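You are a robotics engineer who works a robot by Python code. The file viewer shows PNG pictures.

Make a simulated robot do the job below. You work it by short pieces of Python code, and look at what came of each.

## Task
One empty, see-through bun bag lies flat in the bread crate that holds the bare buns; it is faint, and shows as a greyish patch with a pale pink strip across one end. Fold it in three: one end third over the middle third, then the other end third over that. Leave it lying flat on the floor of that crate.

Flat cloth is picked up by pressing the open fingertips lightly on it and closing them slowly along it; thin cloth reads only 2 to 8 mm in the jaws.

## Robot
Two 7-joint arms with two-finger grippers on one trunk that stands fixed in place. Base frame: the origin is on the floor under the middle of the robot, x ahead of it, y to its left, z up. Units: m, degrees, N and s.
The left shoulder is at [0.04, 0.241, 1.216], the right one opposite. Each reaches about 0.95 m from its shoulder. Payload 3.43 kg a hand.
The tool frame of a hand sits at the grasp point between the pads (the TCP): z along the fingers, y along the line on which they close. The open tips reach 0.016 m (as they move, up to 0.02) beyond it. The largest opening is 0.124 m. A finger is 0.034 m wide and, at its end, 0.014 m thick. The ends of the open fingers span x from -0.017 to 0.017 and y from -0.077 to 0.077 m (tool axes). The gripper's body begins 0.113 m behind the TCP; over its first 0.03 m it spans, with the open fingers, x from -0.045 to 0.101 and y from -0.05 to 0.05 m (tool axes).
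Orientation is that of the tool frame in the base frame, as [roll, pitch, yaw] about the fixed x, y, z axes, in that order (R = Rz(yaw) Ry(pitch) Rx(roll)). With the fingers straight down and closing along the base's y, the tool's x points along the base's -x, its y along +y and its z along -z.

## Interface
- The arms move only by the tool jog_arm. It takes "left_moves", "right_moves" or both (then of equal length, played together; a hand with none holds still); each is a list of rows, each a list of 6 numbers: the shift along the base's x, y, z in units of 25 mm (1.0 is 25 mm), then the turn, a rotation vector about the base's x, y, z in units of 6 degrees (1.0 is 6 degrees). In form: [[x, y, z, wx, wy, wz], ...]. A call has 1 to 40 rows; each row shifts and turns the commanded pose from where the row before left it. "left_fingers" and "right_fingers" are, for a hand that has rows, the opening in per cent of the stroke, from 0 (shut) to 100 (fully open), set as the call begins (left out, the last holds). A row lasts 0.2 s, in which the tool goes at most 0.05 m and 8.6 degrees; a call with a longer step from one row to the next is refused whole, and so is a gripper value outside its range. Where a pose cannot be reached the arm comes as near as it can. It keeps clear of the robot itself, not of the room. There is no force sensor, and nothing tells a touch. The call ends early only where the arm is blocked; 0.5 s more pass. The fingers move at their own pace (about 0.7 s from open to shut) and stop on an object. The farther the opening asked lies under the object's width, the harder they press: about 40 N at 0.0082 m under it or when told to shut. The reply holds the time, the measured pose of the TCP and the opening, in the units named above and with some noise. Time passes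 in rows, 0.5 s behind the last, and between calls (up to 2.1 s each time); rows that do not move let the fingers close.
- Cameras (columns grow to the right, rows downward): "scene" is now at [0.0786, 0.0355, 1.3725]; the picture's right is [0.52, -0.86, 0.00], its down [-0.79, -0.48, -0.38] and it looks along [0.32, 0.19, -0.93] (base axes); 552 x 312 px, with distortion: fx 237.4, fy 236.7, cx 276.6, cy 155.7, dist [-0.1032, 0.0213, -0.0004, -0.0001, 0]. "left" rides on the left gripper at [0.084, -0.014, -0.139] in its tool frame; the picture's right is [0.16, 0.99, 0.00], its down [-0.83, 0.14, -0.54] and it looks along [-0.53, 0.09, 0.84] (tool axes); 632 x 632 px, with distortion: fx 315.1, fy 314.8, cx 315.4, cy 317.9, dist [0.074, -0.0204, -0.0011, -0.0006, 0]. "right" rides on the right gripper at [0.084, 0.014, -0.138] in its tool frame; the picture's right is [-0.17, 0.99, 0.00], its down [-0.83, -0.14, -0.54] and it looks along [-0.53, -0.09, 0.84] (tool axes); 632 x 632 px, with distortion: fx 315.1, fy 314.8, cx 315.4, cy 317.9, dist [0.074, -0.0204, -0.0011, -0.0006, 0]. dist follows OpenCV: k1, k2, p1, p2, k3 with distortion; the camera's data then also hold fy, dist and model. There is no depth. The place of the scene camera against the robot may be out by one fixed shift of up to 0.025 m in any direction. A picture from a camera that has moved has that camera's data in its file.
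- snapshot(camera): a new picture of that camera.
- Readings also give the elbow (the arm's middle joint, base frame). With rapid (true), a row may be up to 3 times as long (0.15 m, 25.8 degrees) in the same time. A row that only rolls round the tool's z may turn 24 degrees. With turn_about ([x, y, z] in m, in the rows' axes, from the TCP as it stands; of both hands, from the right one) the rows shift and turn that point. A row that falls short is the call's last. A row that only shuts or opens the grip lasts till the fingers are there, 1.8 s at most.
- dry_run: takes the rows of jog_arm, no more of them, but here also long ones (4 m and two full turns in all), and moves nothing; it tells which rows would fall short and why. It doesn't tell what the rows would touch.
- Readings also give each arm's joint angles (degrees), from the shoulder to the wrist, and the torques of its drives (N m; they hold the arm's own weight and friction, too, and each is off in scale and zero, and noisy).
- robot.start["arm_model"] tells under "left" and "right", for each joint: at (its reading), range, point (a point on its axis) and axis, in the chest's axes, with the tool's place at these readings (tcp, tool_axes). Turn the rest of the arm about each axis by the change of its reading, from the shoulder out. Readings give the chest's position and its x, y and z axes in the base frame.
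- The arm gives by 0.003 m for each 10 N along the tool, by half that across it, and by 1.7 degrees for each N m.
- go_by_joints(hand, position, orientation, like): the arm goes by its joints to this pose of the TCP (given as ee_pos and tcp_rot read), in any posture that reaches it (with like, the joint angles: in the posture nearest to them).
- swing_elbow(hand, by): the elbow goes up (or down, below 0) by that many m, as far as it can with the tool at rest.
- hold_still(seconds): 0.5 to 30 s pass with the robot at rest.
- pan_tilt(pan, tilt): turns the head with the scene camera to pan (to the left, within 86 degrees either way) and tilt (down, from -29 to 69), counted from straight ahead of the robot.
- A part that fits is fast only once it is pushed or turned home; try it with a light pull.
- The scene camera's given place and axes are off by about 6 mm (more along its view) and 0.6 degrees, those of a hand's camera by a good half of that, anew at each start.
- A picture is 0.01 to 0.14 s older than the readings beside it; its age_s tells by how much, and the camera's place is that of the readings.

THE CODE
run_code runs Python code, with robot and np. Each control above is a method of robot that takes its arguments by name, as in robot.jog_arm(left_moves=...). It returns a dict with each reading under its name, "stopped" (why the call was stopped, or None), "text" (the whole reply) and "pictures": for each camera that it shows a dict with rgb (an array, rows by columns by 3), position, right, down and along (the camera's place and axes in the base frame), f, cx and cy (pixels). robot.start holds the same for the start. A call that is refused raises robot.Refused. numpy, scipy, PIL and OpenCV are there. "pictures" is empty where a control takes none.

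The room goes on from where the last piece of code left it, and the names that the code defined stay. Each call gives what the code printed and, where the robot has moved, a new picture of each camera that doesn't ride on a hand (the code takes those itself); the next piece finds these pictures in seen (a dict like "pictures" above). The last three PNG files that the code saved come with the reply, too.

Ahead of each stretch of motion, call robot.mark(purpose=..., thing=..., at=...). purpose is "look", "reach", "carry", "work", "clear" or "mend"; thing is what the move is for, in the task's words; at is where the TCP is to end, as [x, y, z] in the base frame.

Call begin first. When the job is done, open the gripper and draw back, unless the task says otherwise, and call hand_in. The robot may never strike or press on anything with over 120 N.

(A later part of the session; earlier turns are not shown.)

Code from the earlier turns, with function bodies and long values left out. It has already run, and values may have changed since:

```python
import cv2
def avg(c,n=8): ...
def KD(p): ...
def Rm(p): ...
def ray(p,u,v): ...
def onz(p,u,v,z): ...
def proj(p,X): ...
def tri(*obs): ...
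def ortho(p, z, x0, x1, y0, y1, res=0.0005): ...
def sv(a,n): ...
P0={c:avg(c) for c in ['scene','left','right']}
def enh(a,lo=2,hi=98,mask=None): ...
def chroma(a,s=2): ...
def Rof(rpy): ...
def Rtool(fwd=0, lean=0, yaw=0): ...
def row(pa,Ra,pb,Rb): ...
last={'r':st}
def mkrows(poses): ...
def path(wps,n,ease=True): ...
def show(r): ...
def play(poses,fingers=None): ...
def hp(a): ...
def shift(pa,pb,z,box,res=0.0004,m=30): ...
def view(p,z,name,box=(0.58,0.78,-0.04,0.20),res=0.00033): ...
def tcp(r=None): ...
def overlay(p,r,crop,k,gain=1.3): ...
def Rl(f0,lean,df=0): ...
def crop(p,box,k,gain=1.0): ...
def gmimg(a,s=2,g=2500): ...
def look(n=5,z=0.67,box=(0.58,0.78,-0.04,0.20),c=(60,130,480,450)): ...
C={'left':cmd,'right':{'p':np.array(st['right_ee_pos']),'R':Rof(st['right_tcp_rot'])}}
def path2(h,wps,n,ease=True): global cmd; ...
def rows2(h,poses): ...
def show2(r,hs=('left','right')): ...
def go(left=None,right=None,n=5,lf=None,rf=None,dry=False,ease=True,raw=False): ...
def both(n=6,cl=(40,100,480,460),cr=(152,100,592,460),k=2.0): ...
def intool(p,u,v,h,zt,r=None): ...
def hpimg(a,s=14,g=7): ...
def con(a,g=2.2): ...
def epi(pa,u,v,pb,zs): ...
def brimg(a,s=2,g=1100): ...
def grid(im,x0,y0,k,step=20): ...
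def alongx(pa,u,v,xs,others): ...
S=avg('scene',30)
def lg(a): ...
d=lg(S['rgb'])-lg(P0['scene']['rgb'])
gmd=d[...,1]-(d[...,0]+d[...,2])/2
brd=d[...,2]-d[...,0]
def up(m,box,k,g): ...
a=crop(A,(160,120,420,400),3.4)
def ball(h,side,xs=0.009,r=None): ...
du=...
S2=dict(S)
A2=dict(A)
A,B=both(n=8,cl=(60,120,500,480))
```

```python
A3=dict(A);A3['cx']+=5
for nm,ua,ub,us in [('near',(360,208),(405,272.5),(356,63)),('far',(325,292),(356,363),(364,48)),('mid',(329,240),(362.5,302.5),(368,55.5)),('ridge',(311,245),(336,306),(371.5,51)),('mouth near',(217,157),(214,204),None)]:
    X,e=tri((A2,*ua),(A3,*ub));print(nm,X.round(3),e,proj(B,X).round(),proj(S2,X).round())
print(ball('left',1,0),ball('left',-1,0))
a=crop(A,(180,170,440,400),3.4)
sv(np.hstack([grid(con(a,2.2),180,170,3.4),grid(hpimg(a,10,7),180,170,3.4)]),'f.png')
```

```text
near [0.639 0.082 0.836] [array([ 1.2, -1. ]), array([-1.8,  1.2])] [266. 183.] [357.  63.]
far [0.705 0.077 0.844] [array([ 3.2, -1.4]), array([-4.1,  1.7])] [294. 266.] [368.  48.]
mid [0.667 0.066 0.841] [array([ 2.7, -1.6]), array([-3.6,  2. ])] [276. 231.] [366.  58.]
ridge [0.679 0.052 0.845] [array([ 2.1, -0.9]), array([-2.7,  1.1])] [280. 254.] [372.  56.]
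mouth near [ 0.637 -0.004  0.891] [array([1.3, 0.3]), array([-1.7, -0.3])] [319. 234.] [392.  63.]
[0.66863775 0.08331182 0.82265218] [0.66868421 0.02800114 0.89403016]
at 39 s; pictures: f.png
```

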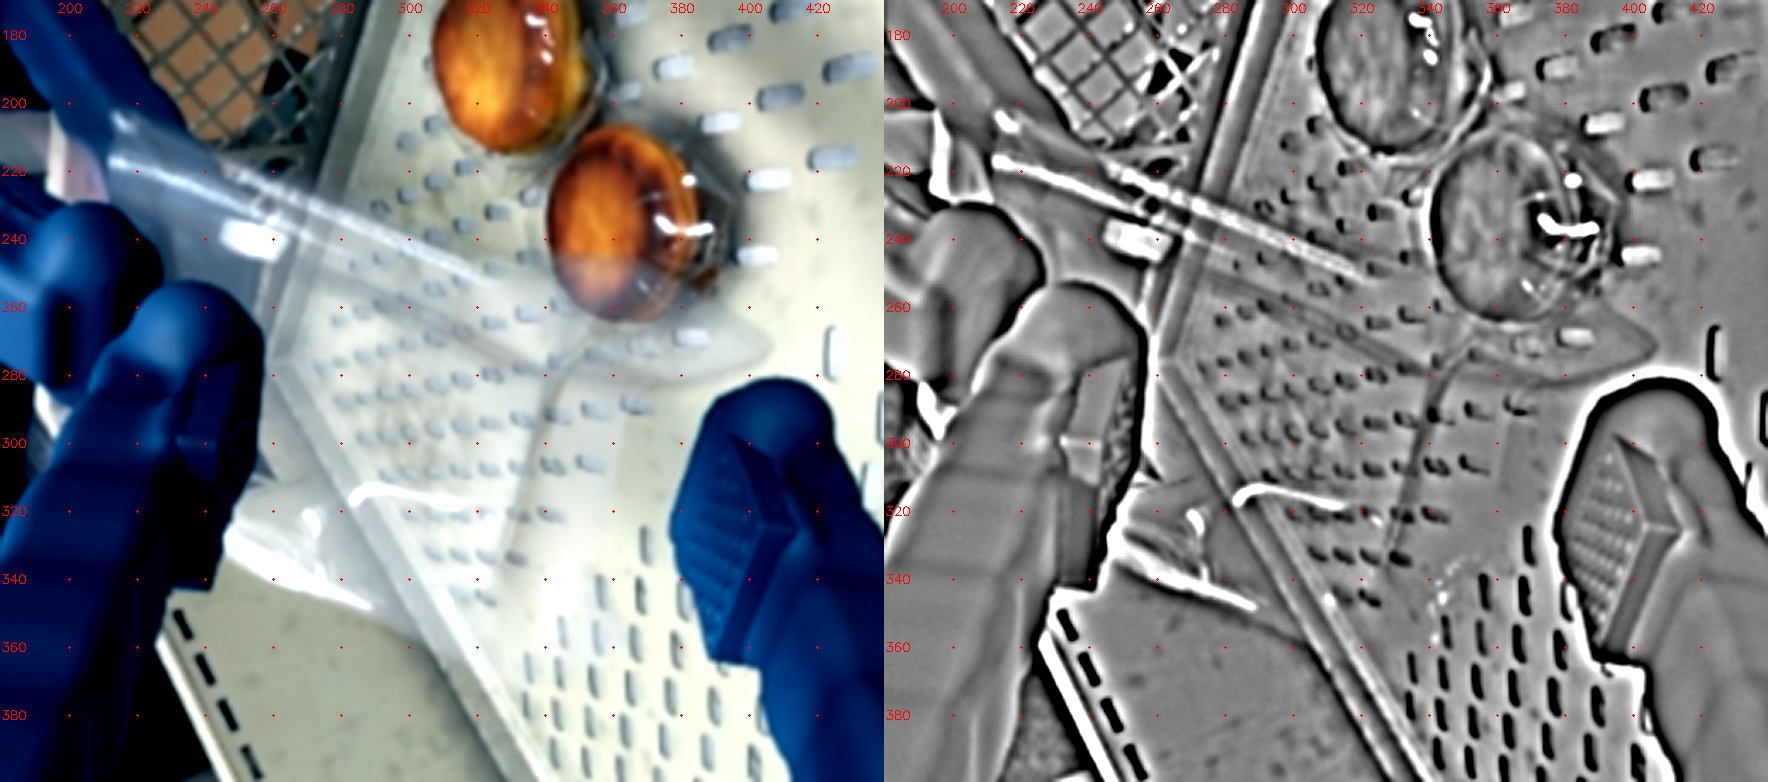

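```python
L=[([0.670,0.068,0.883],Rtool(8,-70))];Rw=[([0.672,-0.02,0.910],Rtool(8,85))]
go(L,Rw,n=5,dry=True)
robot.mark(purpose='mend',thing='pleat in the plain end of the bun bag',at=[0.670,0.068,0.883])
r=go(L,Rw,n=5,lf=30)
def two(n=8,ca=(180,170,440,400),cb=(220,130,440,360),k=3.4):
    A=avg('left',n);B=avg('right',n)
    a=crop(A,ca,k);b=crop(B,cb,k)
    sv(np.vstack([np.hstack([grid(con(a,1.8),*ca[:2],k),grid(con(b,1.8),*cb[:2],k)]),np.hstack([grid(gmimg(a,3,3500),*ca[:2],k),grid(gmimg(b,3,2500),*cb[:2],k)])]),'f.png')
    return A,B
A,B=two()
```

```text
every row is in reach
t 42.9 stopped None
  left [0.6697, 0.0666, 0.8846] err mm [-0.3 -1.4  1.6] rot err [-0.1  0.  -0.2] open 0.0375 tau [24.67, 3.59, 7.02, 8.01] q [45.2, 20.0, -32.3, 55.4, 128.6, -83.6, 29.4] elb [0.3071, 0.3496, 0.9866]
  right [0.6698, -0.0199, 0.9103] err mm [-2.2  0.1  0.3] rot err [-0.2 -0.1 -0.3] open 0.0019 tau [22.58, 0.97, 4.81, 7.2] q [44.4, 14.8, -31.4, 49.9, 140.7, -81.3, 20.7] elb [0.3091, -0.3186, 0.9804]
at 43 s; pictures: scene, f.png
```

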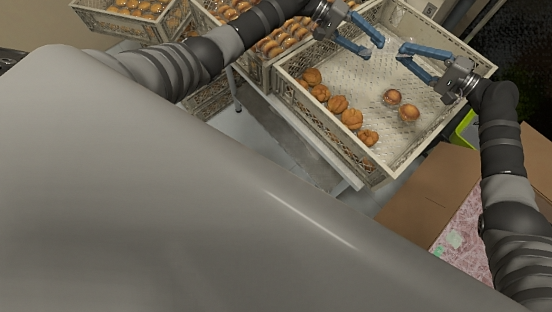

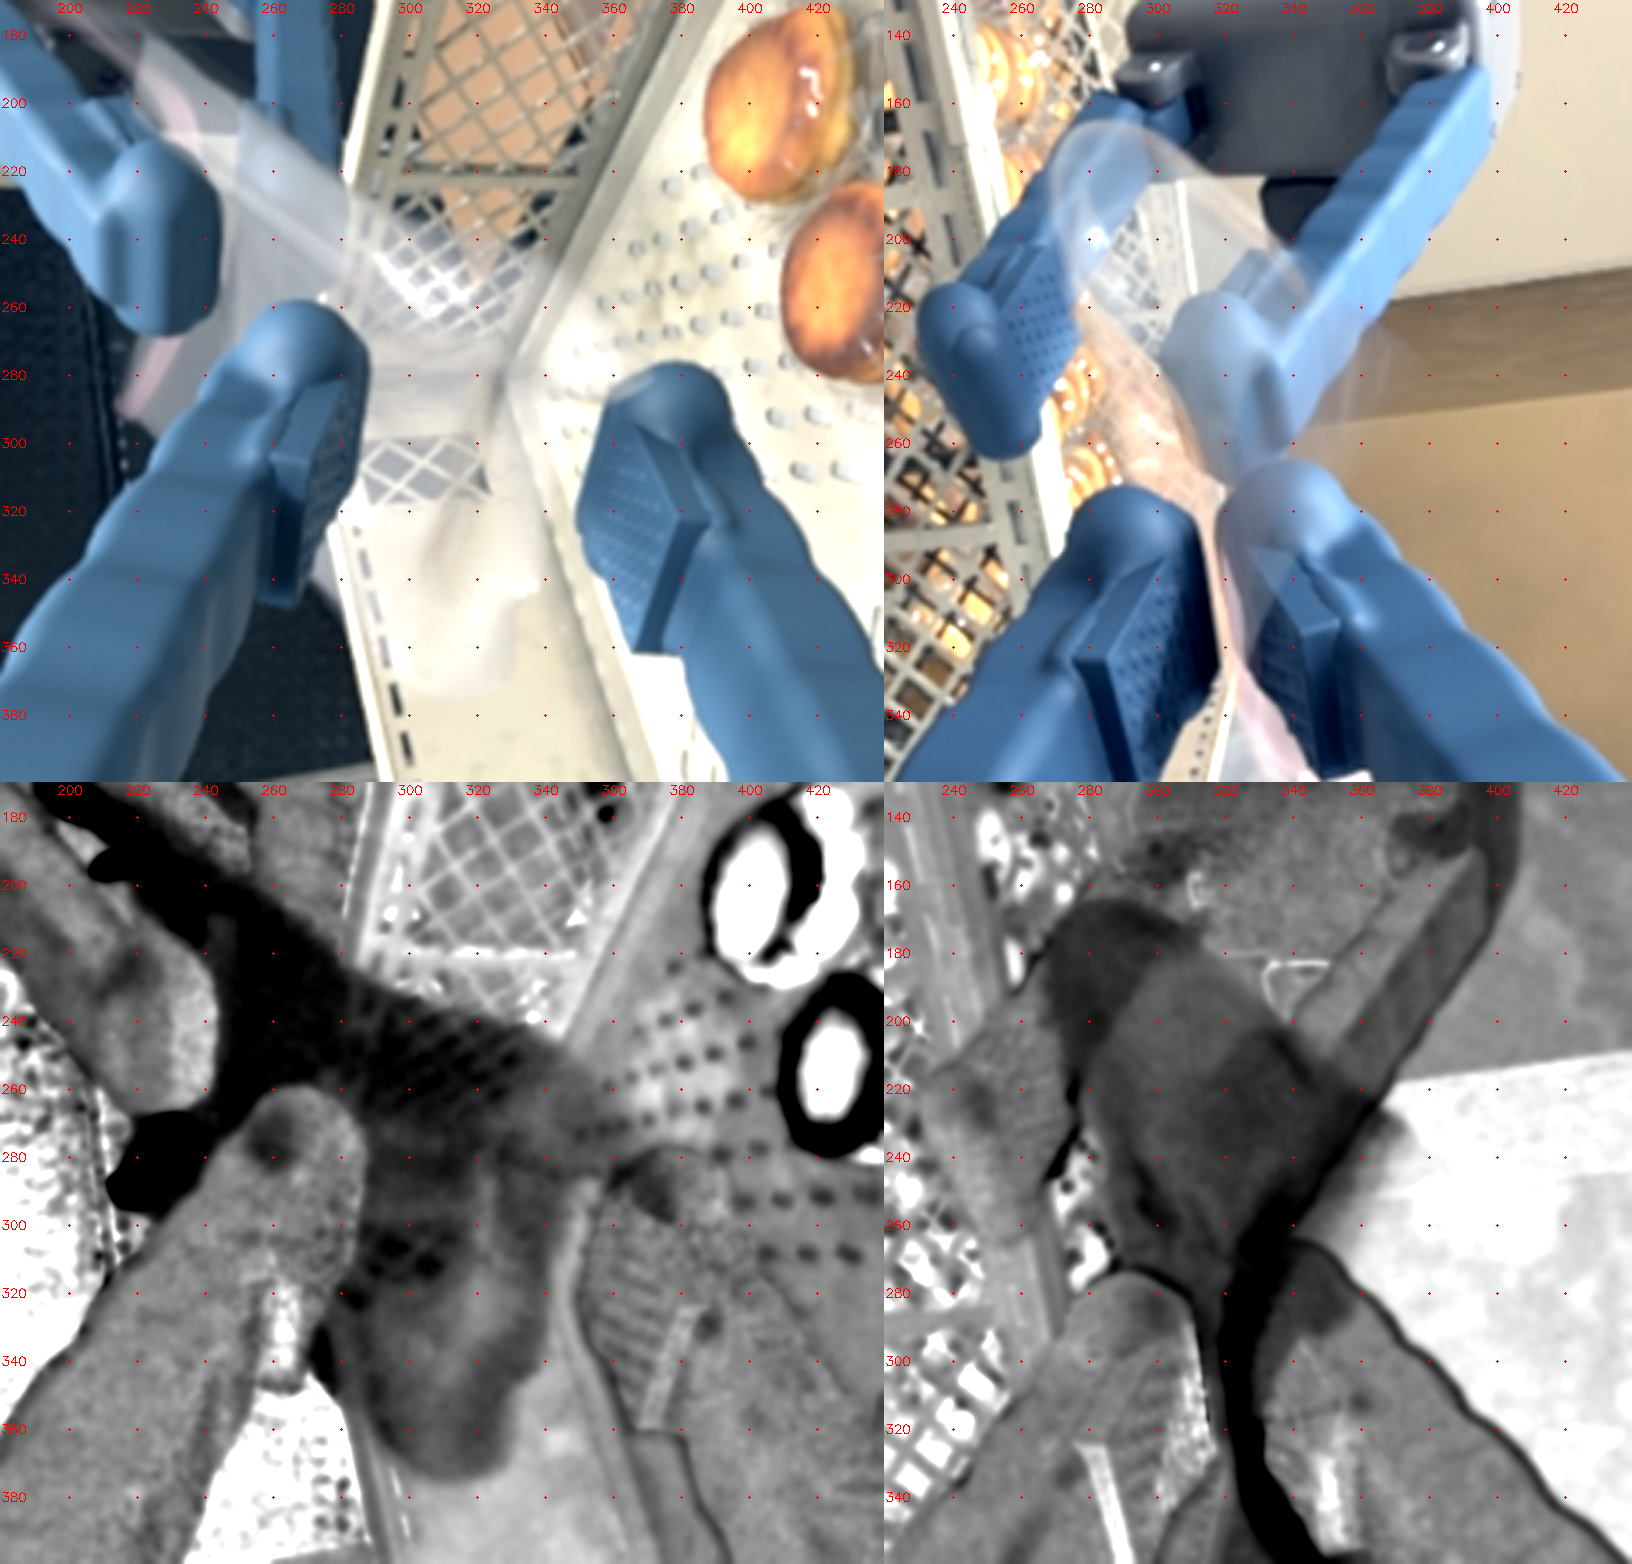

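```python
def moved(p,T_old,T_new):
    (t0,R0_),(t1,R1_)=T_old,T_new;D=R1_*R0_.inv();q=dict(p)
    q['position']=t1+D.apply(p['position']-t0)
    for k in('right','down','along'):q[k]=D.apply(p[k])
    return q
Told=(np.array([0.672,-0.0197,0.8858]),Rtool(8,78));Tnew=(np.array([0.671,-0.0199,0.9103]),Rtool(8,85))
A2m=moved(A2,Told,Tnew);A3m=moved(A3,Told,Tnew);S2m=moved(S2,Told,Tnew);A4=dict(A);A4['cx']+=5
t,R=np.array(last['r']['left_ee_pos']),Rof(last['r']['left_tcp_rot'])
def tl(X): return (R.inv().apply(X-t)*1000).round(1)
for nm,u2,u3,u4 in [('ridge near',(316,214),(345,279),(329,278)),('ridge far',(306,268),(329,335),(305,342)),('edge notch',(333,224),(367,284),(350,287)),('edge far',(328,275),(360,342),(337,342)),('far corner',(322,293),(353,365),(322,371))]:
    X,e=tri((A2m,*u2),(A3m,*u3),(A4,*u4));print(nm,X.round(3),tl(X),e,proj(B,X).round())
    X,e=tri((A3m,*u3),(A4,*u4));print('    ',X.round(3),tl(X),e)
```

```text
ridge near [0.655 0.058 0.879] [16.3  1.9  7.7] [array([3. , 1.3]), array([-2.2, -2.9]), array([-2.1,  0.9])] [273. 223.]
     [0.654 0.06  0.879] [16.5  2.6  6.3] [array([ 0.2, -2.1]), array([-0.7,  2.1])]
ridge far [0.692 0.063 0.887] [-21.4  -3.8   5. ] [array([2.1, 0. ]), array([-2.2,  2.3]), array([ 0.2, -2.5])] [297. 265.]
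     [0.69  0.065 0.888] [-19.8  -3.6   2.7] [array([0.1, 2.4]), array([ 0.7, -2.3])]
edge notch [0.658 0.065 0.869] [12.7 13.9  4.6] [array([ 2.6, -2.4]), array([-3.3, -1.4]), array([-1.2,  4.5])] [262. 225.]
     [0.654 0.069 0.872] [15.8 13.   0.4] [array([ 0.4, -2.7]), array([-1. ,  2.8])]
edge far [0.693 0.073 0.872] [-23.7  13.9   1.4] [array([ 3. , -4.1]), array([-4.8, -3.1]), array([-1.6,  8.7])] [280. 262.]
     [0.685 0.078 0.876] [-15.9  11.6  -6.1] [array([ 0.6, -5.6]), array([-2.4,  5.5])]
far corner [0.706 0.079 0.88 ] [-37.1   8.   -4.9] [array([ 3.5, -2.1]), array([-4.8, -0.8]), array([-0.8,  3.6])] [294. 270.]
     [0.699 0.083 0.883] [-30.8   7.  -10.6] [array([ 0. , -2.1]), array([-0.8,  2.1])]
at 43 s; pictures: none, as the robot has not moved
```

```python
Rl70=Rtool(8,-70)
p=C['left']['p']+Rl70.apply([0,0.005,-0.004]);print(p)
robot.mark(purpose='mend',thing='pleat in the plain end of the bun bag',at=p.round(4).tolist())
r=go([(p,Rl70)],n=2,lf=16)
r=go(n=1,lf=0)
A,B=two()
```

```text
[0.66944331 0.07343229 0.8796563 ]
t 44.4 stopped None
  left [0.6698, 0.0736, 0.8808] err mm [0.4 0.2 1.1] rot err [-0.   0.  -0.2] open 0.0194 tau [25.55, 3.59, 6.81, 8.3] q [45.3, 20.1, -32.1, 54.5, 129.0, -84.3, 28.8] elb [0.3072, 0.3511, 0.9899]
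t 45.2 stopped None
  left [0.6687, 0.0705, 0.8822] err mm [-0.7 -2.9  2.5] rot err [-0.1  0.  -0.2] open 0.0014 tau [24.65, 5.01, 6.86, 7.08] q [45.3, 20.1, -32.1, 54.5, 129.0, -84.3, 28.8] elb [0.306, 0.3489, 0.9877]
at 46 s; pictures: scene, f.png
```

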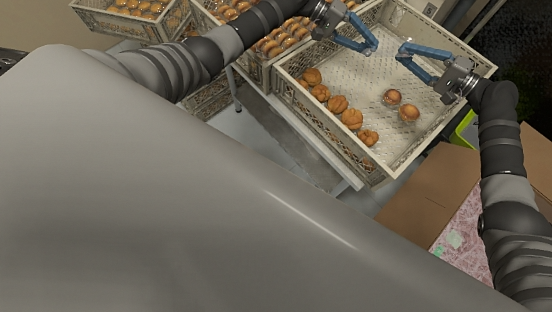

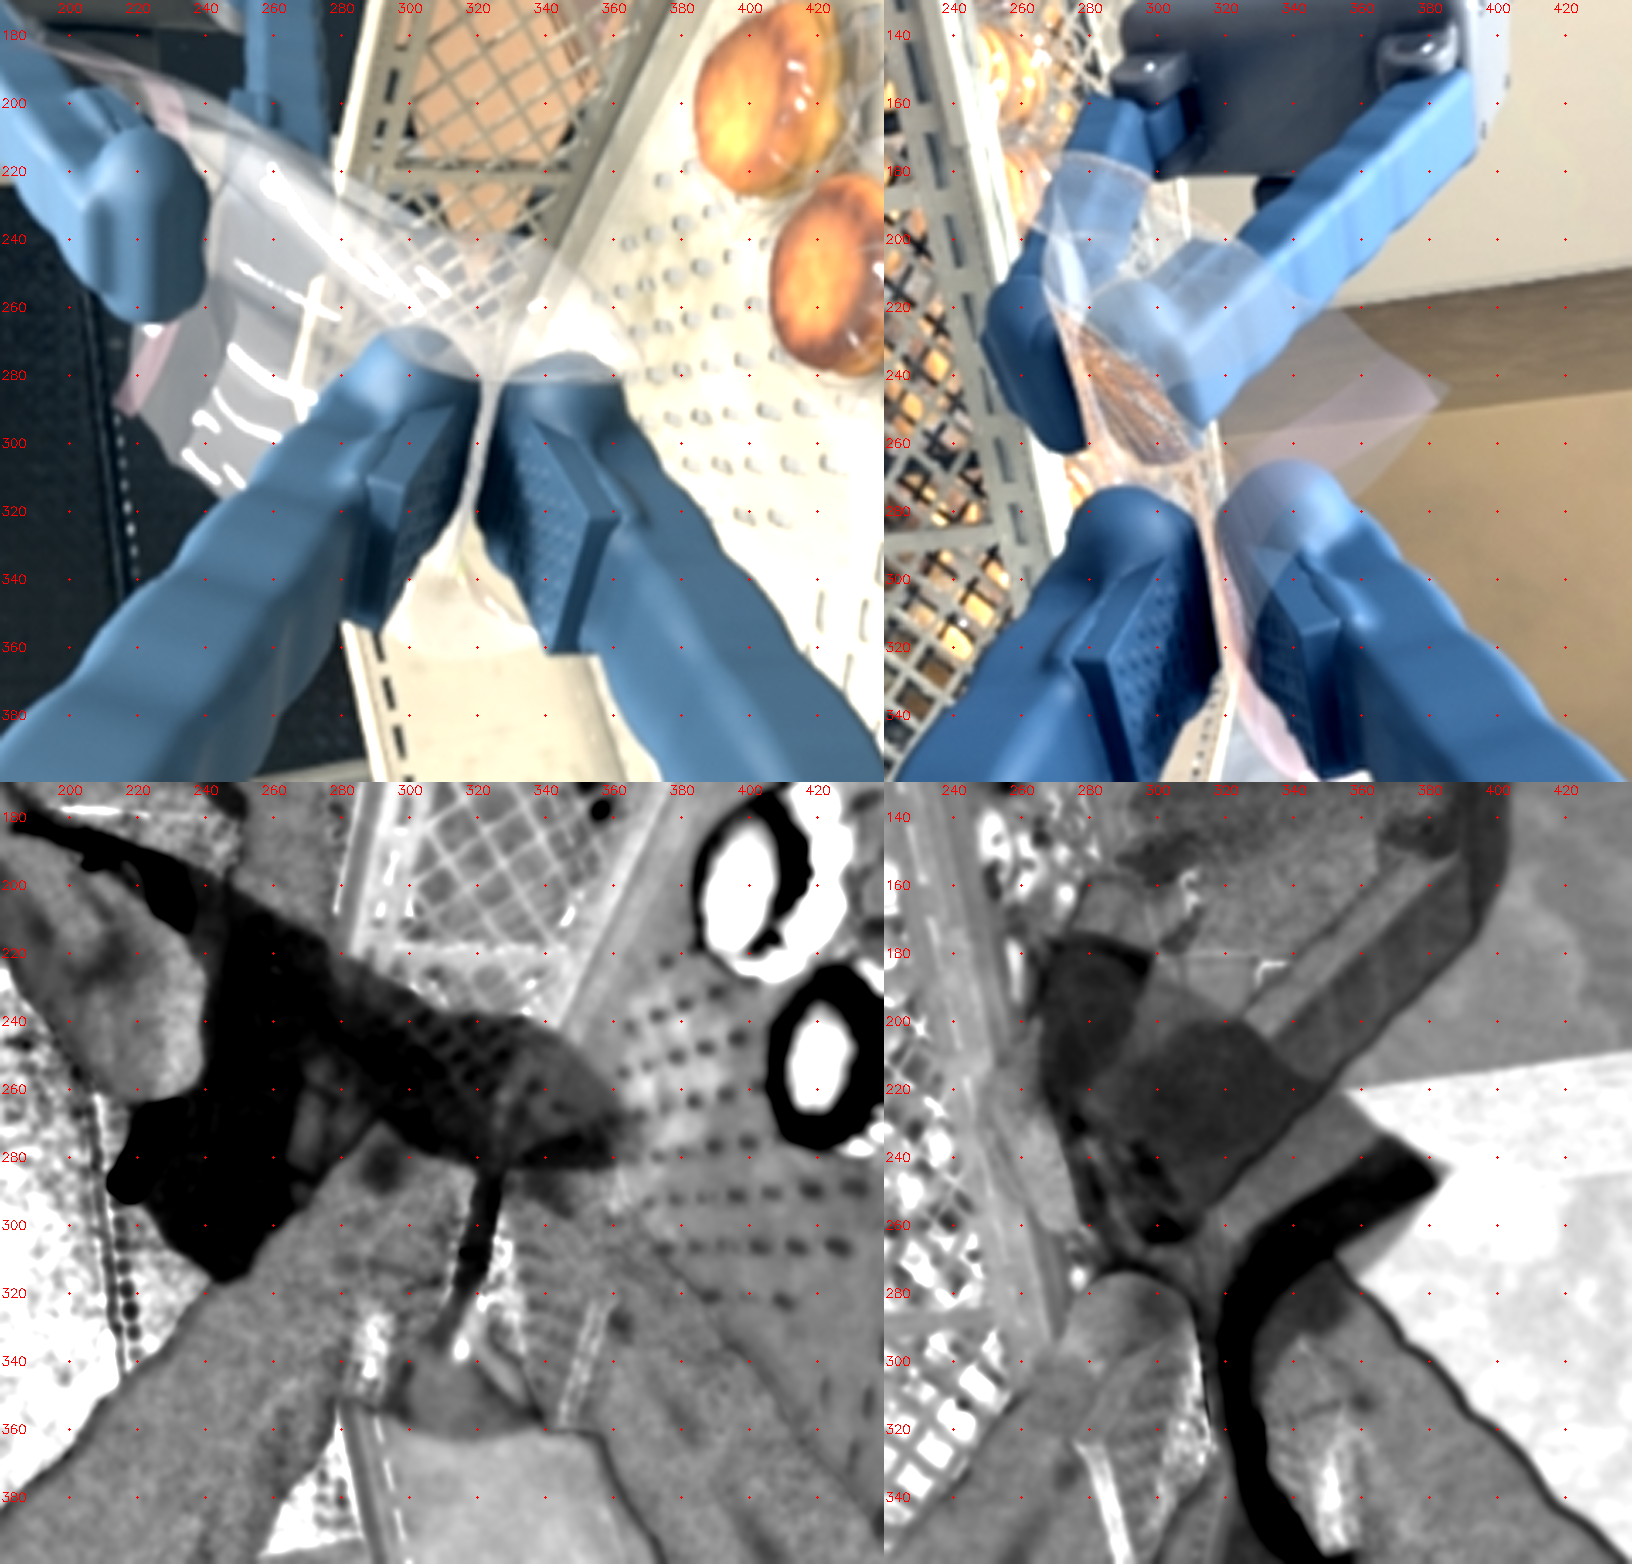

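```python
A=avg('left',20);B=avg('right',20)
def sharp(a,s=4,g=1.0): return a+g*(a-cv2.GaussianBlur(a,(0,0),s))
sv(sharp(crop(A,(170,160,400,380),6,1.1),6),'l.png');sv(sharp(crop(B,(235,150,410,380),6,1.2),6),'r.png')
S=avg('scene',20);sv(sharp(crop(S,(345,15,430,80),14,1.2),10),'o.png')
```

```text
at 50 s; pictures: l.png, r.png, o.png
```

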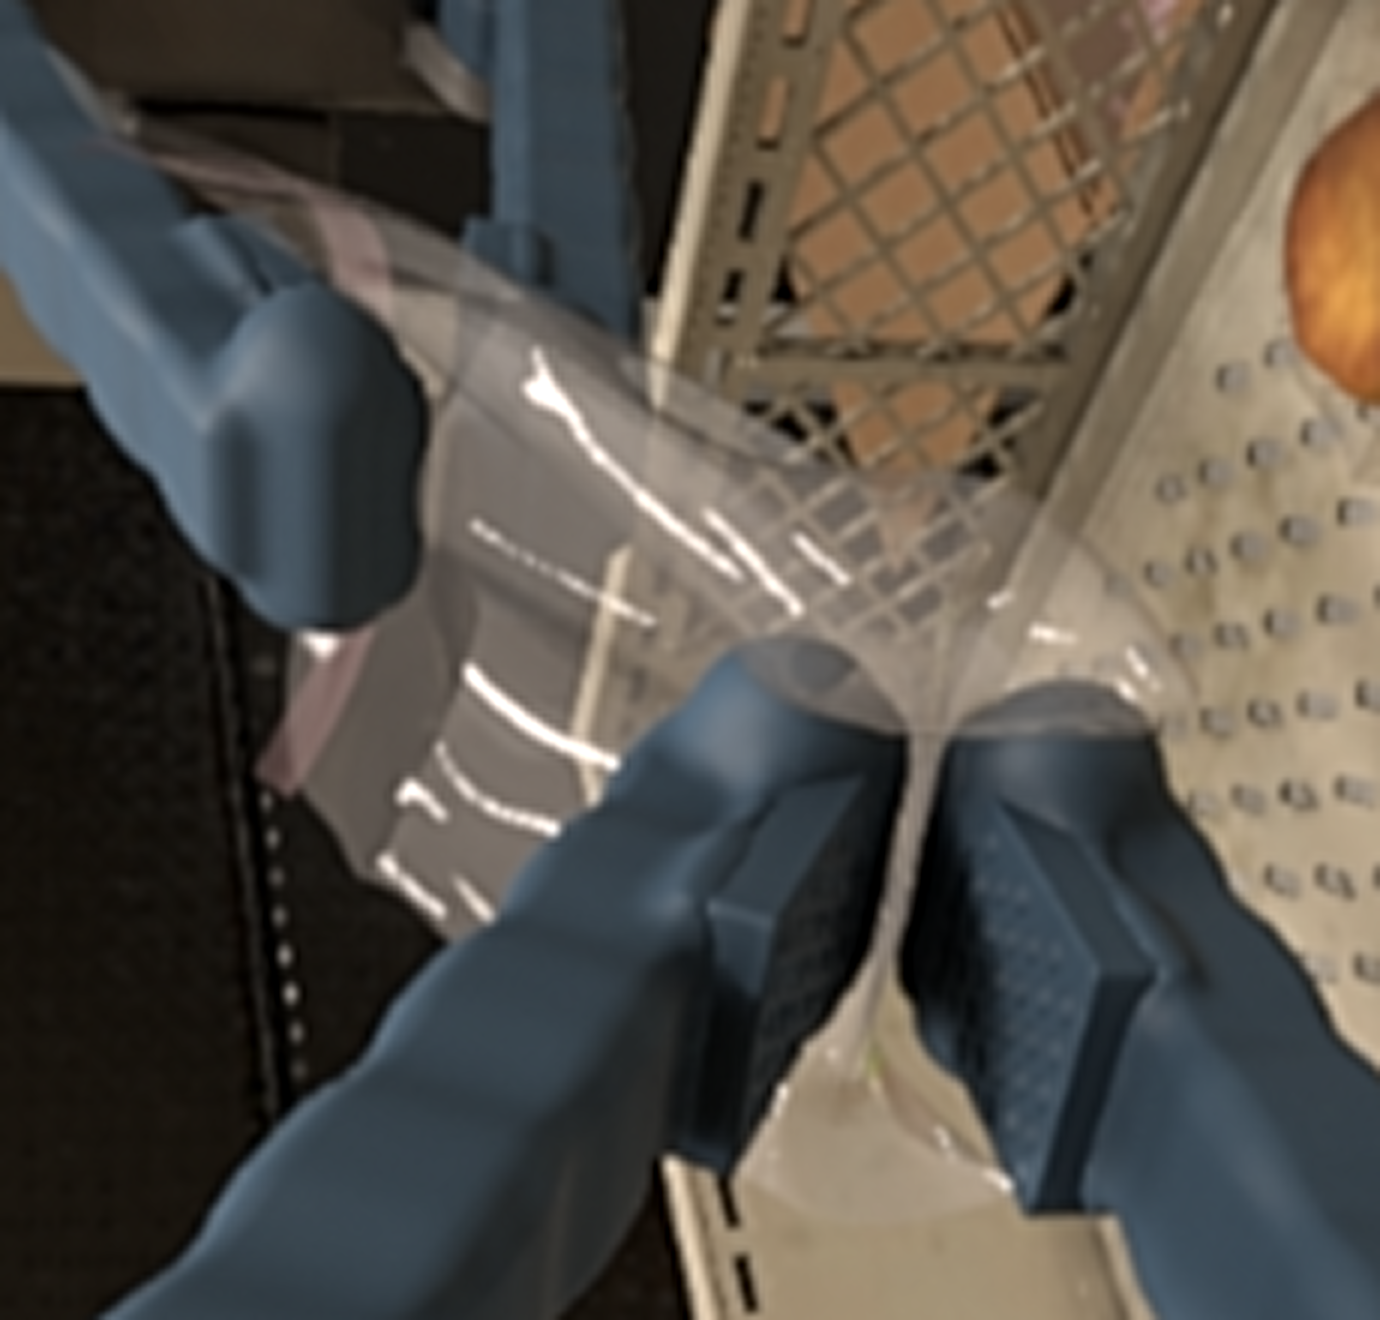

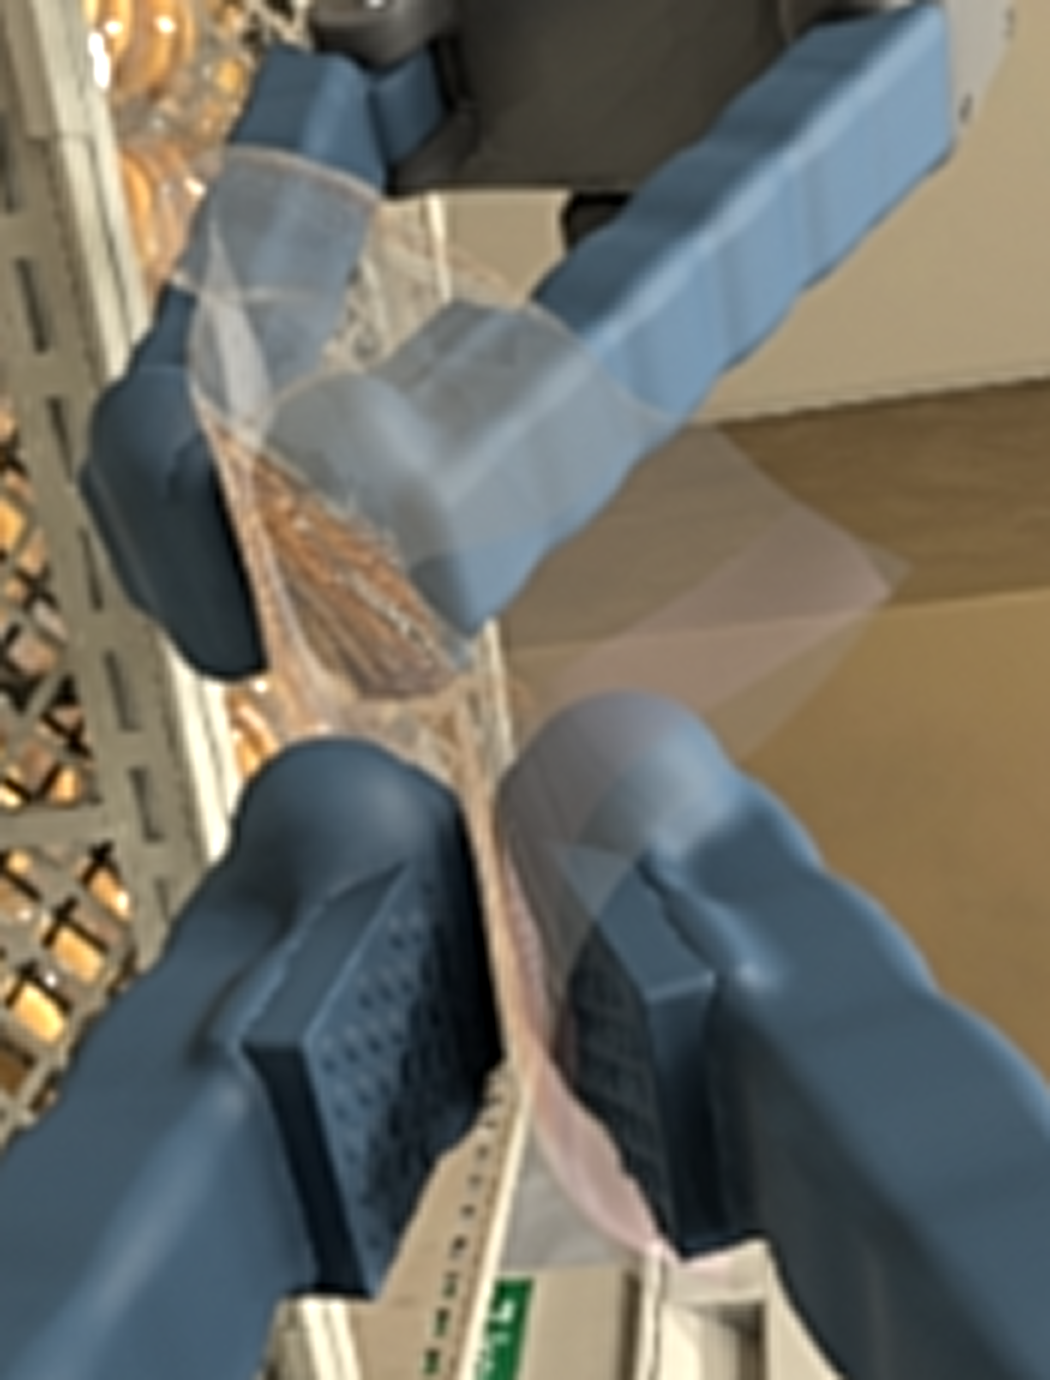

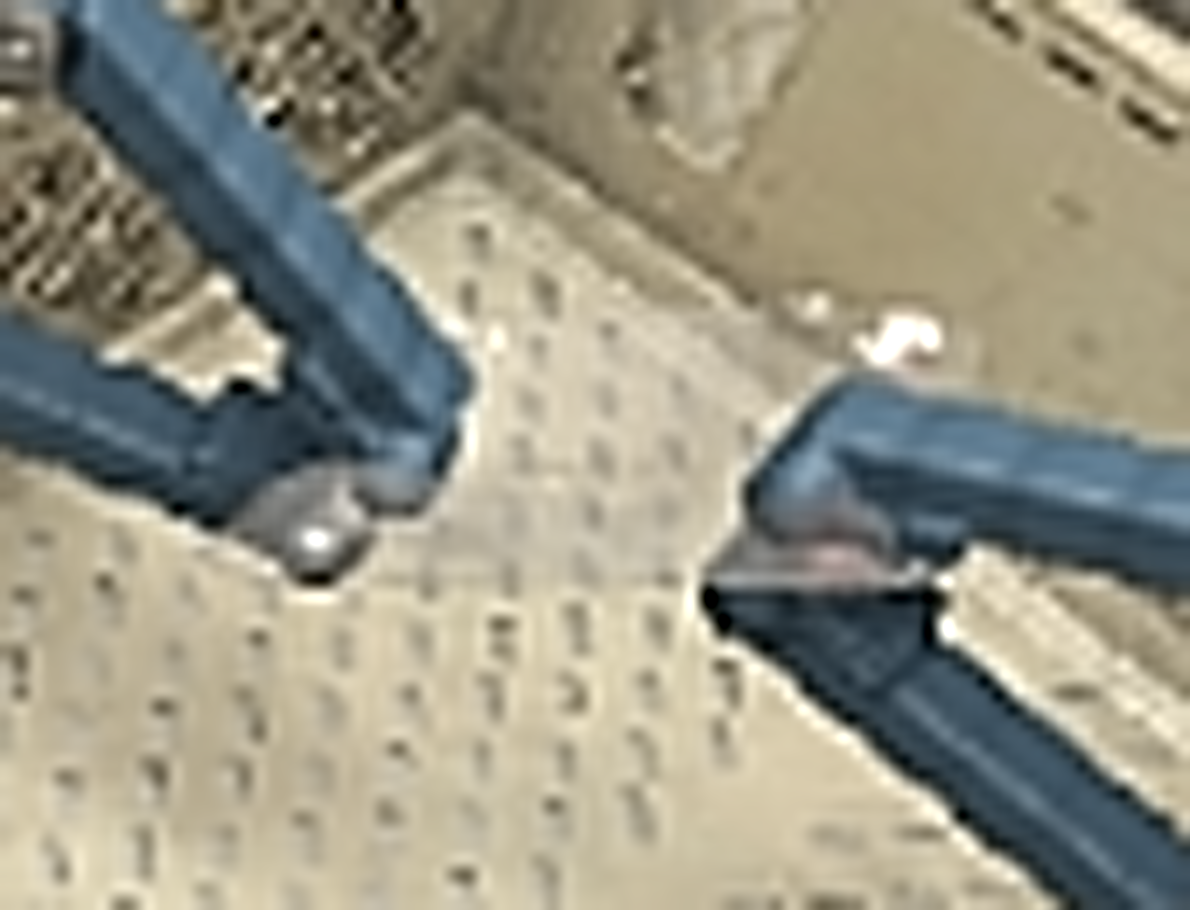

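```python
def nip(h): return C[h]['p']+C[h]['R'].apply([0,0,0.009])
dv=nip('left')-nip('right');print(dv,np.linalg.norm(dv));dv[0]=0;dv/=np.linalg.norm(dv)
p=C['left']['p']+0.005*dv
robot.mark(purpose='mend',thing='pleat in the plain end of the bun bag',at=p.round(4).tolist())
r=go([(p,Rl70)],n=3);show2(r,('right',))
def shots(n=10,ca=(170,160,400,380),cb=(235,150,410,380),k=4.4,ga=1.1,gb=1.2):
    A=avg('left',n);B=avg('right',n)
    a=grid(sharp(crop(A,ca,k,ga),5),*ca[:2],k);b=grid(sharp(crop(B,cb,k,gb),5),*cb[:2],k)
    h=max(a.shape[0],b.shape[0]);pad=lambda m:np.pad(m,((0,h-m.shape[0]),(0,0),(0,0)))
    sv(np.hstack([pad(a),pad(b)]),'f.png');return A,B
A,B=shots()
```

```text
[-0.00255669  0.07617886 -0.03261515] 0.08290659987238574
t 51.0 stopped None
  left [0.6697, 0.0727, 0.8814] err mm [ 0.3 -5.3  3.7] rot err [-0.2 -0.  -0.1] open 0.0014 tau [22.55, 8.51, 7.03, 6.18] q [45.3, 20.0, -31.9, 54.1, 129.3, -84.6, 28.5] elb [0.306, 0.3489, 0.9877]
t 51.0 stopped None
  right [0.671, -0.018, 0.9095] err mm [-1.   2.  -0.5] rot err [-0.2 -0.1 -0.1] open 0.0019 tau [24.13, 3.92, 6.54, 7.47] q [44.5, 14.6, -31.5, 49.8, 140.5, -81.2, 20.6] elb [0.3122, -0.3197, 0.9777]
at 51 s; pictures: scene, f.png
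```

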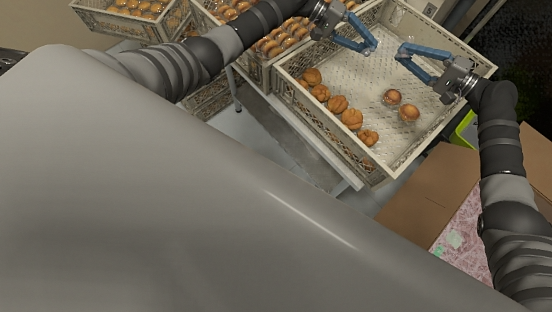

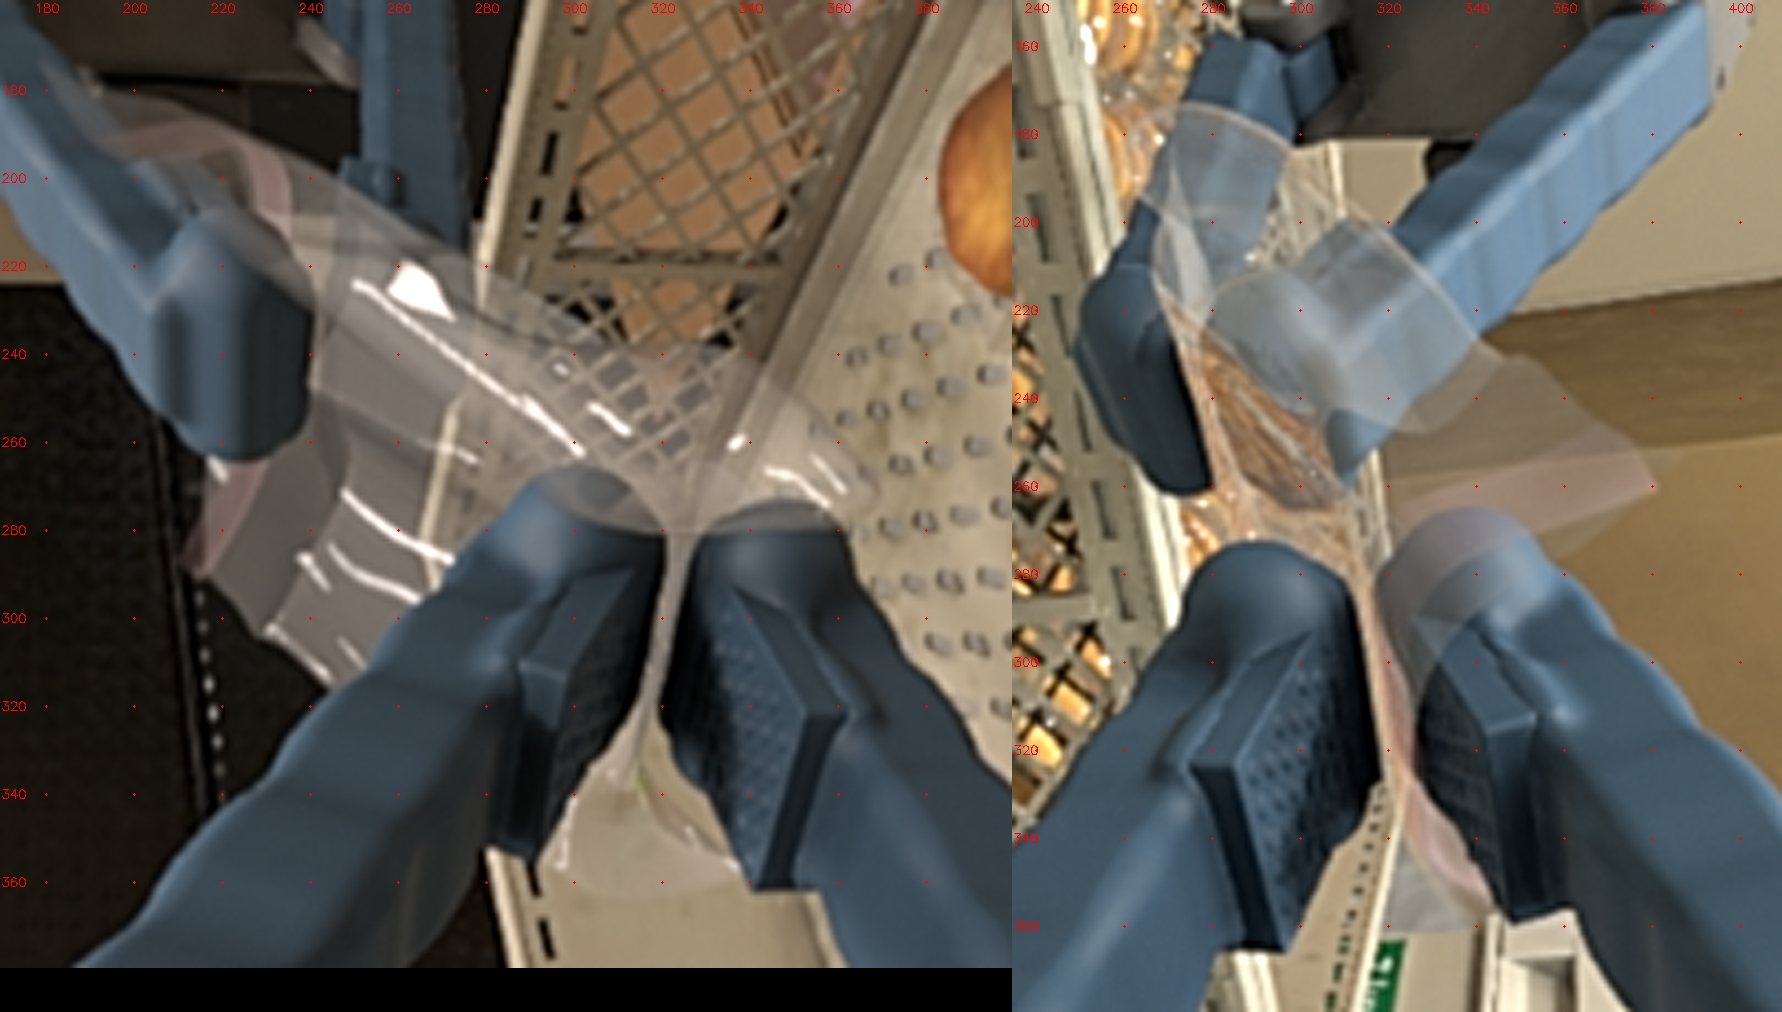

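```python
r=last['r'];t,R=np.array(r['left_ee_pos']),Rof(r['left_tcp_rot'])
A4=dict(A);A4['cx']+=5
print('balls B',proj(B,ball('left',1)).round(),proj(B,ball('left',-1)).round(),'A',proj(A4,ball('right',1)).round(),proj(A4,ball('left',1)).round())
def along_t(pa,u,v,xs,pb):
    o=R.inv().apply(pa['position']-t);d=R.inv().apply(ray(pa,u,v))
    for x in xs:
        X=o+d*(x/1000-o[0])/d[0];print('  ',(X*1000).round(1),proj(pb,t+R.apply(X)).round())
print('corner');along_t(A4,369,272,[15,20,25,30,35,40],B)
print('top of lens');along_t(A4,335,238,[25,30,35,40,45],B)
print('V point');along_t(A4,324,280,[15,20,25,30],B)
print('far');along_t(A4,338,358,[-20,-30,-40,-50],B)
for z in [9,0,-10,-18]: print('flat edge z',z,[(proj(A4,t+R.apply(np.array([x,0,z])/1000)).round().tolist(),proj(B,t+R.apply(np.array([x,0,z])/1000)).round().tolist()) for x in (40,17,0,-17,-45)])
sv(grid(sharp(crop(B,(245,160,335,280),11,1.4),8,1.5),245,160,11,10),'r.png')
```

```text
balls B [266. 229.] [290. 231.] A [223. 228.] [339. 292.]
corner
   [15.  27.3 27.1] [230. 236.]
   [20.  24.4 15.1] [239. 220.]
   [25.  21.5  3. ] [248. 204.]
   [30.  18.7 -9. ] [257. 188.]
   [ 35.   15.8 -21. ] [266. 172.]
   [ 40.   12.9 -33. ] [274. 156.]
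top of lens
   [25.   6.4 46. ] [234. 243.]
   [30.   4.8 30.3] [246. 221.]
   [35.   3.3 14.7] [257. 200.]
   [40.   1.7 -1. ] [268. 179.]
   [ 45.    0.1 -16.7] [278. 159.]
V point
   [15.   1.2  7.7] [275. 221.]
   [20.   0.2 -2.9] [280. 206.]
   [ 25.   -0.7 -13.5] [286. 191.]
   [ 30.   -1.7 -24.1] [291. 176.]
far
   [-20.   14.6  -9.7] [283. 246.]
   [-30.   17.2   2.7] [278. 265.]
   [-40.   19.8  15. ] [272. 284.]
   [-50.   22.4  27.4] [267. 303.]
flat edge z 9 [([331.0, 230.0], [263.0, 187.0]), ([322.0, 275.0], [274.0, 220.0]), ([317.0, 304.0], [282.0, 241.0]), ([312.0, 329.0], [288.0, 259.0]), ([305.0, 366.0], [298.0, 286.0])]
flat edge z 0 [([331.0, 237.0], [269.0, 180.0]), ([322.0, 283.0], [280.0, 212.0]), ([317.0, 312.0], [287.0, 233.0]), ([312.0, 339.0], [293.0, 252.0]), ([305.0, 377.0], [302.0, 279.0])]
flat edge z -10 [([332.0, 244.0], [276.0, 172.0]), ([323.0, 293.0], [286.0, 204.0]), ([317.0, 323.0], [292.0, 225.0]), ([311.0, 350.0], [298.0, 244.0]), ([304.0, 389.0], [307.0, 271.0])]
flat edge z -18 [([332.0, 251.0], [281.0, 166.0]), ([323.0, 301.0], [291.0, 198.0]), ([316.0, 333.0], [297.0, 219.0]), ([311.0, 360.0], [302.0, 238.0]), ([303.0, 400.0], [310.0, 265.0])]
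at 51 s; pictures: r.png
```

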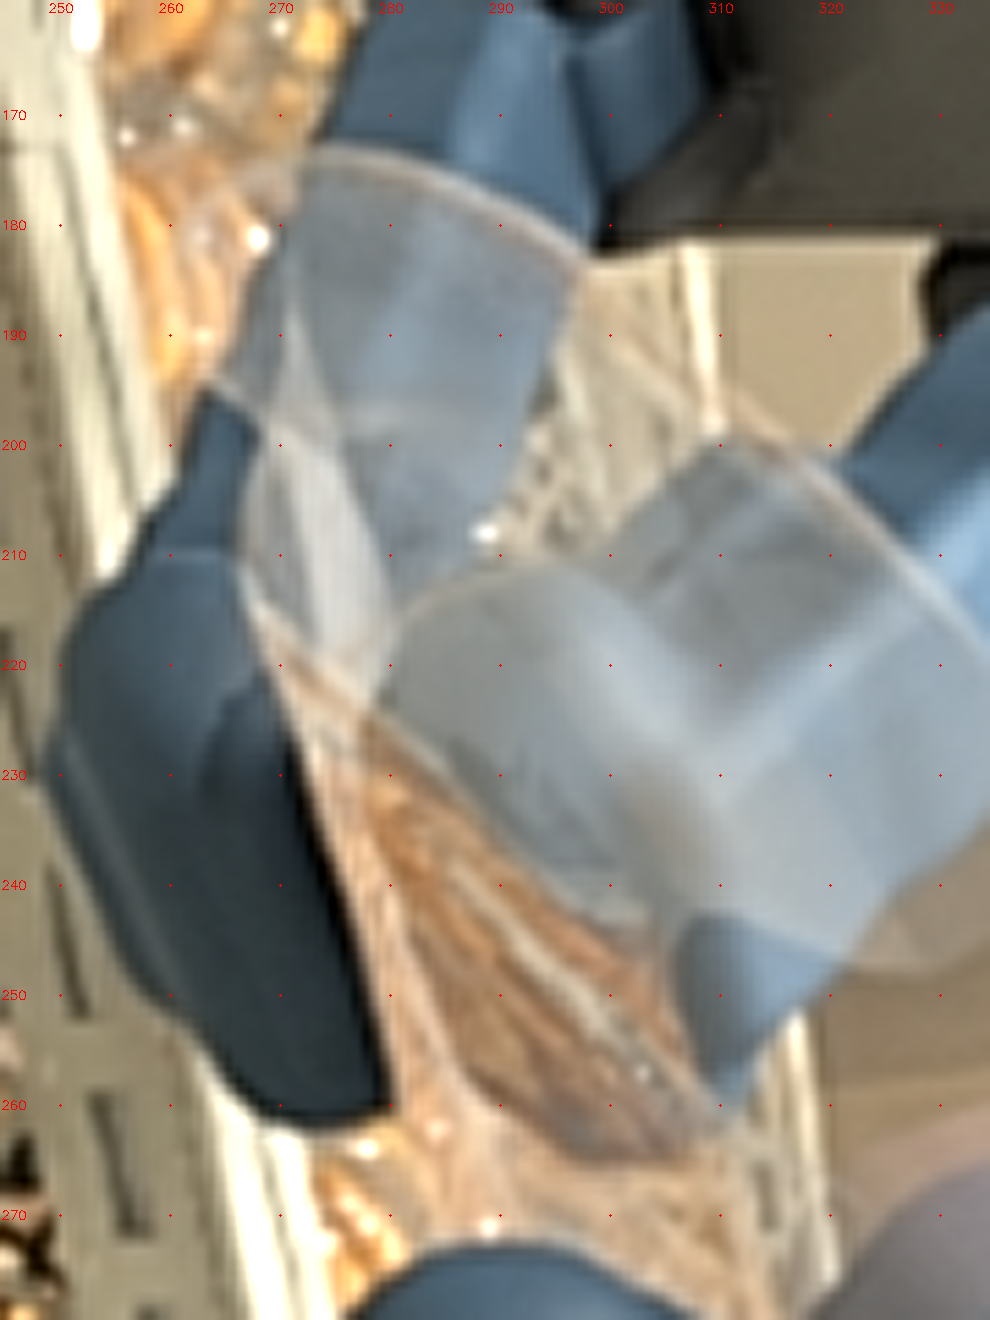

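```python
from scipy.optimize import minimize
def relax(th,L,p0,a0,p1,a1,balls):
    N=len(th);ds=L/N
    def f(th):
        c,s=np.cos(th),np.sin(th)
        P=p0+np.cumsum(np.stack([c,s],1)*ds,0)
        d=np.diff(np.r_[a0,th,a1]);w=np.ones(N+1);w[0]=w[-1]=2
        E=0.5*(w*d*d).sum()/ds;g=(w[:-1]*d[:-1]-w[1:]*d[1:])/ds
        G=np.zeros((N,2));K=2.0
        e=P[-1]-p1;E+=0.5*K*e@e;G[-1]+=K*e
        v=np.minimum(P[:,1],0);E+=0.5*K*0.3*(v*v).sum();G[:,1]+=K*0.3*v
        for b in balls:
            q=P-b;n=np.linalg.norm(q,axis=1);v=np.minimum(n-9.3,0);E+=0.5*K*0.3*(v*v).sum();G+=K*0.3*(v/n)[:,None]*q
        E+=2e-5*ds*P[:,1].sum();G[:,1]+=2e-5*ds
        Gc=np.cumsum(G[::-1],0)[::-1]
        return E,g+ds*(-s*Gc[:,0]+c*Gc[:,1])
    o=minimize(f,th,jac=True,method='BFGS',options={'maxiter':1500,'gtol':1e-6});th=o.x
    return th,np.vstack([p0,p0+np.cumsum(np.stack([np.cos(th),np.sin(th)],1)*ds,0)])
def simulate(keys,L=81.5,sub=6,name='sim.png'):
    # keys: (anchor nip u,z,lean ; folder nip u,z,lean), u along +y, z above floor, mm
    keys=np.array(keys,float);th=None;tiles=[]
    for i in range(len(keys)):
        for t_ in ([1.] if i==0 else np.arange(1,sub+1)/sub):
            k_=keys[i] if i==0 else keys[i-1]*(1-t_)+keys[i]*t_
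            p0_,p1_=k_[0:2],k_[3:5];la,lf=np.radians(k_[2]),np.radians(k_[5])
            a0=la-np.pi/2;a1=lf+np.pi/2
            balls=[p+s*9.9*np.array([np.cos(l),np.sin(l)]) for p,l in((p0_,la),(p1_,lf)) for s in(-1,1)]
            if th is None: th=np.linspace(a0,a1,40)
            th,P=relax(th,L,p0_,a0,p1_,a1,balls)
        im=np.full((330,440,3),255,np.uint8);px=lambda q:(np.array([80,300])+np.array(q)*[3.2,-3.2]).astype(np.int32)
        cv2.line(im,(0,300),(440,300),(0,0,0),1);cv2.polylines(im,[px(P)],False,(200,0,0),2)
        for b in balls: cv2.circle(im,tuple(int(v) for v in px(b)),30,(0,0,200),1)
        cv2.circle(im,tuple(int(v) for v in px(P[int(40*64/L)])),4,(0,150,0),-1)
        cv2.putText(im,str(keys[i].tolist()),(4,14),0,0.42,(0,0,0),1);tiles.append(im)
    while len(tiles)%4: tiles.append(tiles[0]*0+255)
    return np.vstack([np.hstack(tiles[i:i+4]) for i in range(0,len(tiles),4)])
a=simulate([(0,19,50,72,30,-35),(0,19,50,60,47,-10),(0,19,50,50,50,5),(0,19,50,42,42,10),(0,19,50,40,32,10),(0,19,50,42,22,10),(0,19,50,45,15,5),(0,19,50,48,11,0)])
b=simulate([(0,19,50,72,30,-35),(0,19,50,62,45,-15),(0,19,50,54,46,-5),(0,19,50,48,40,0),(0,19,50,46,30,0),(0,19,50,46,22,0),(0,19,50,47,15,0),(0,19,50,48,11,0)])
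sv(np.vstack([a,b]),'sim.png')
```

```text
at 51 s; pictures: sim.png
```

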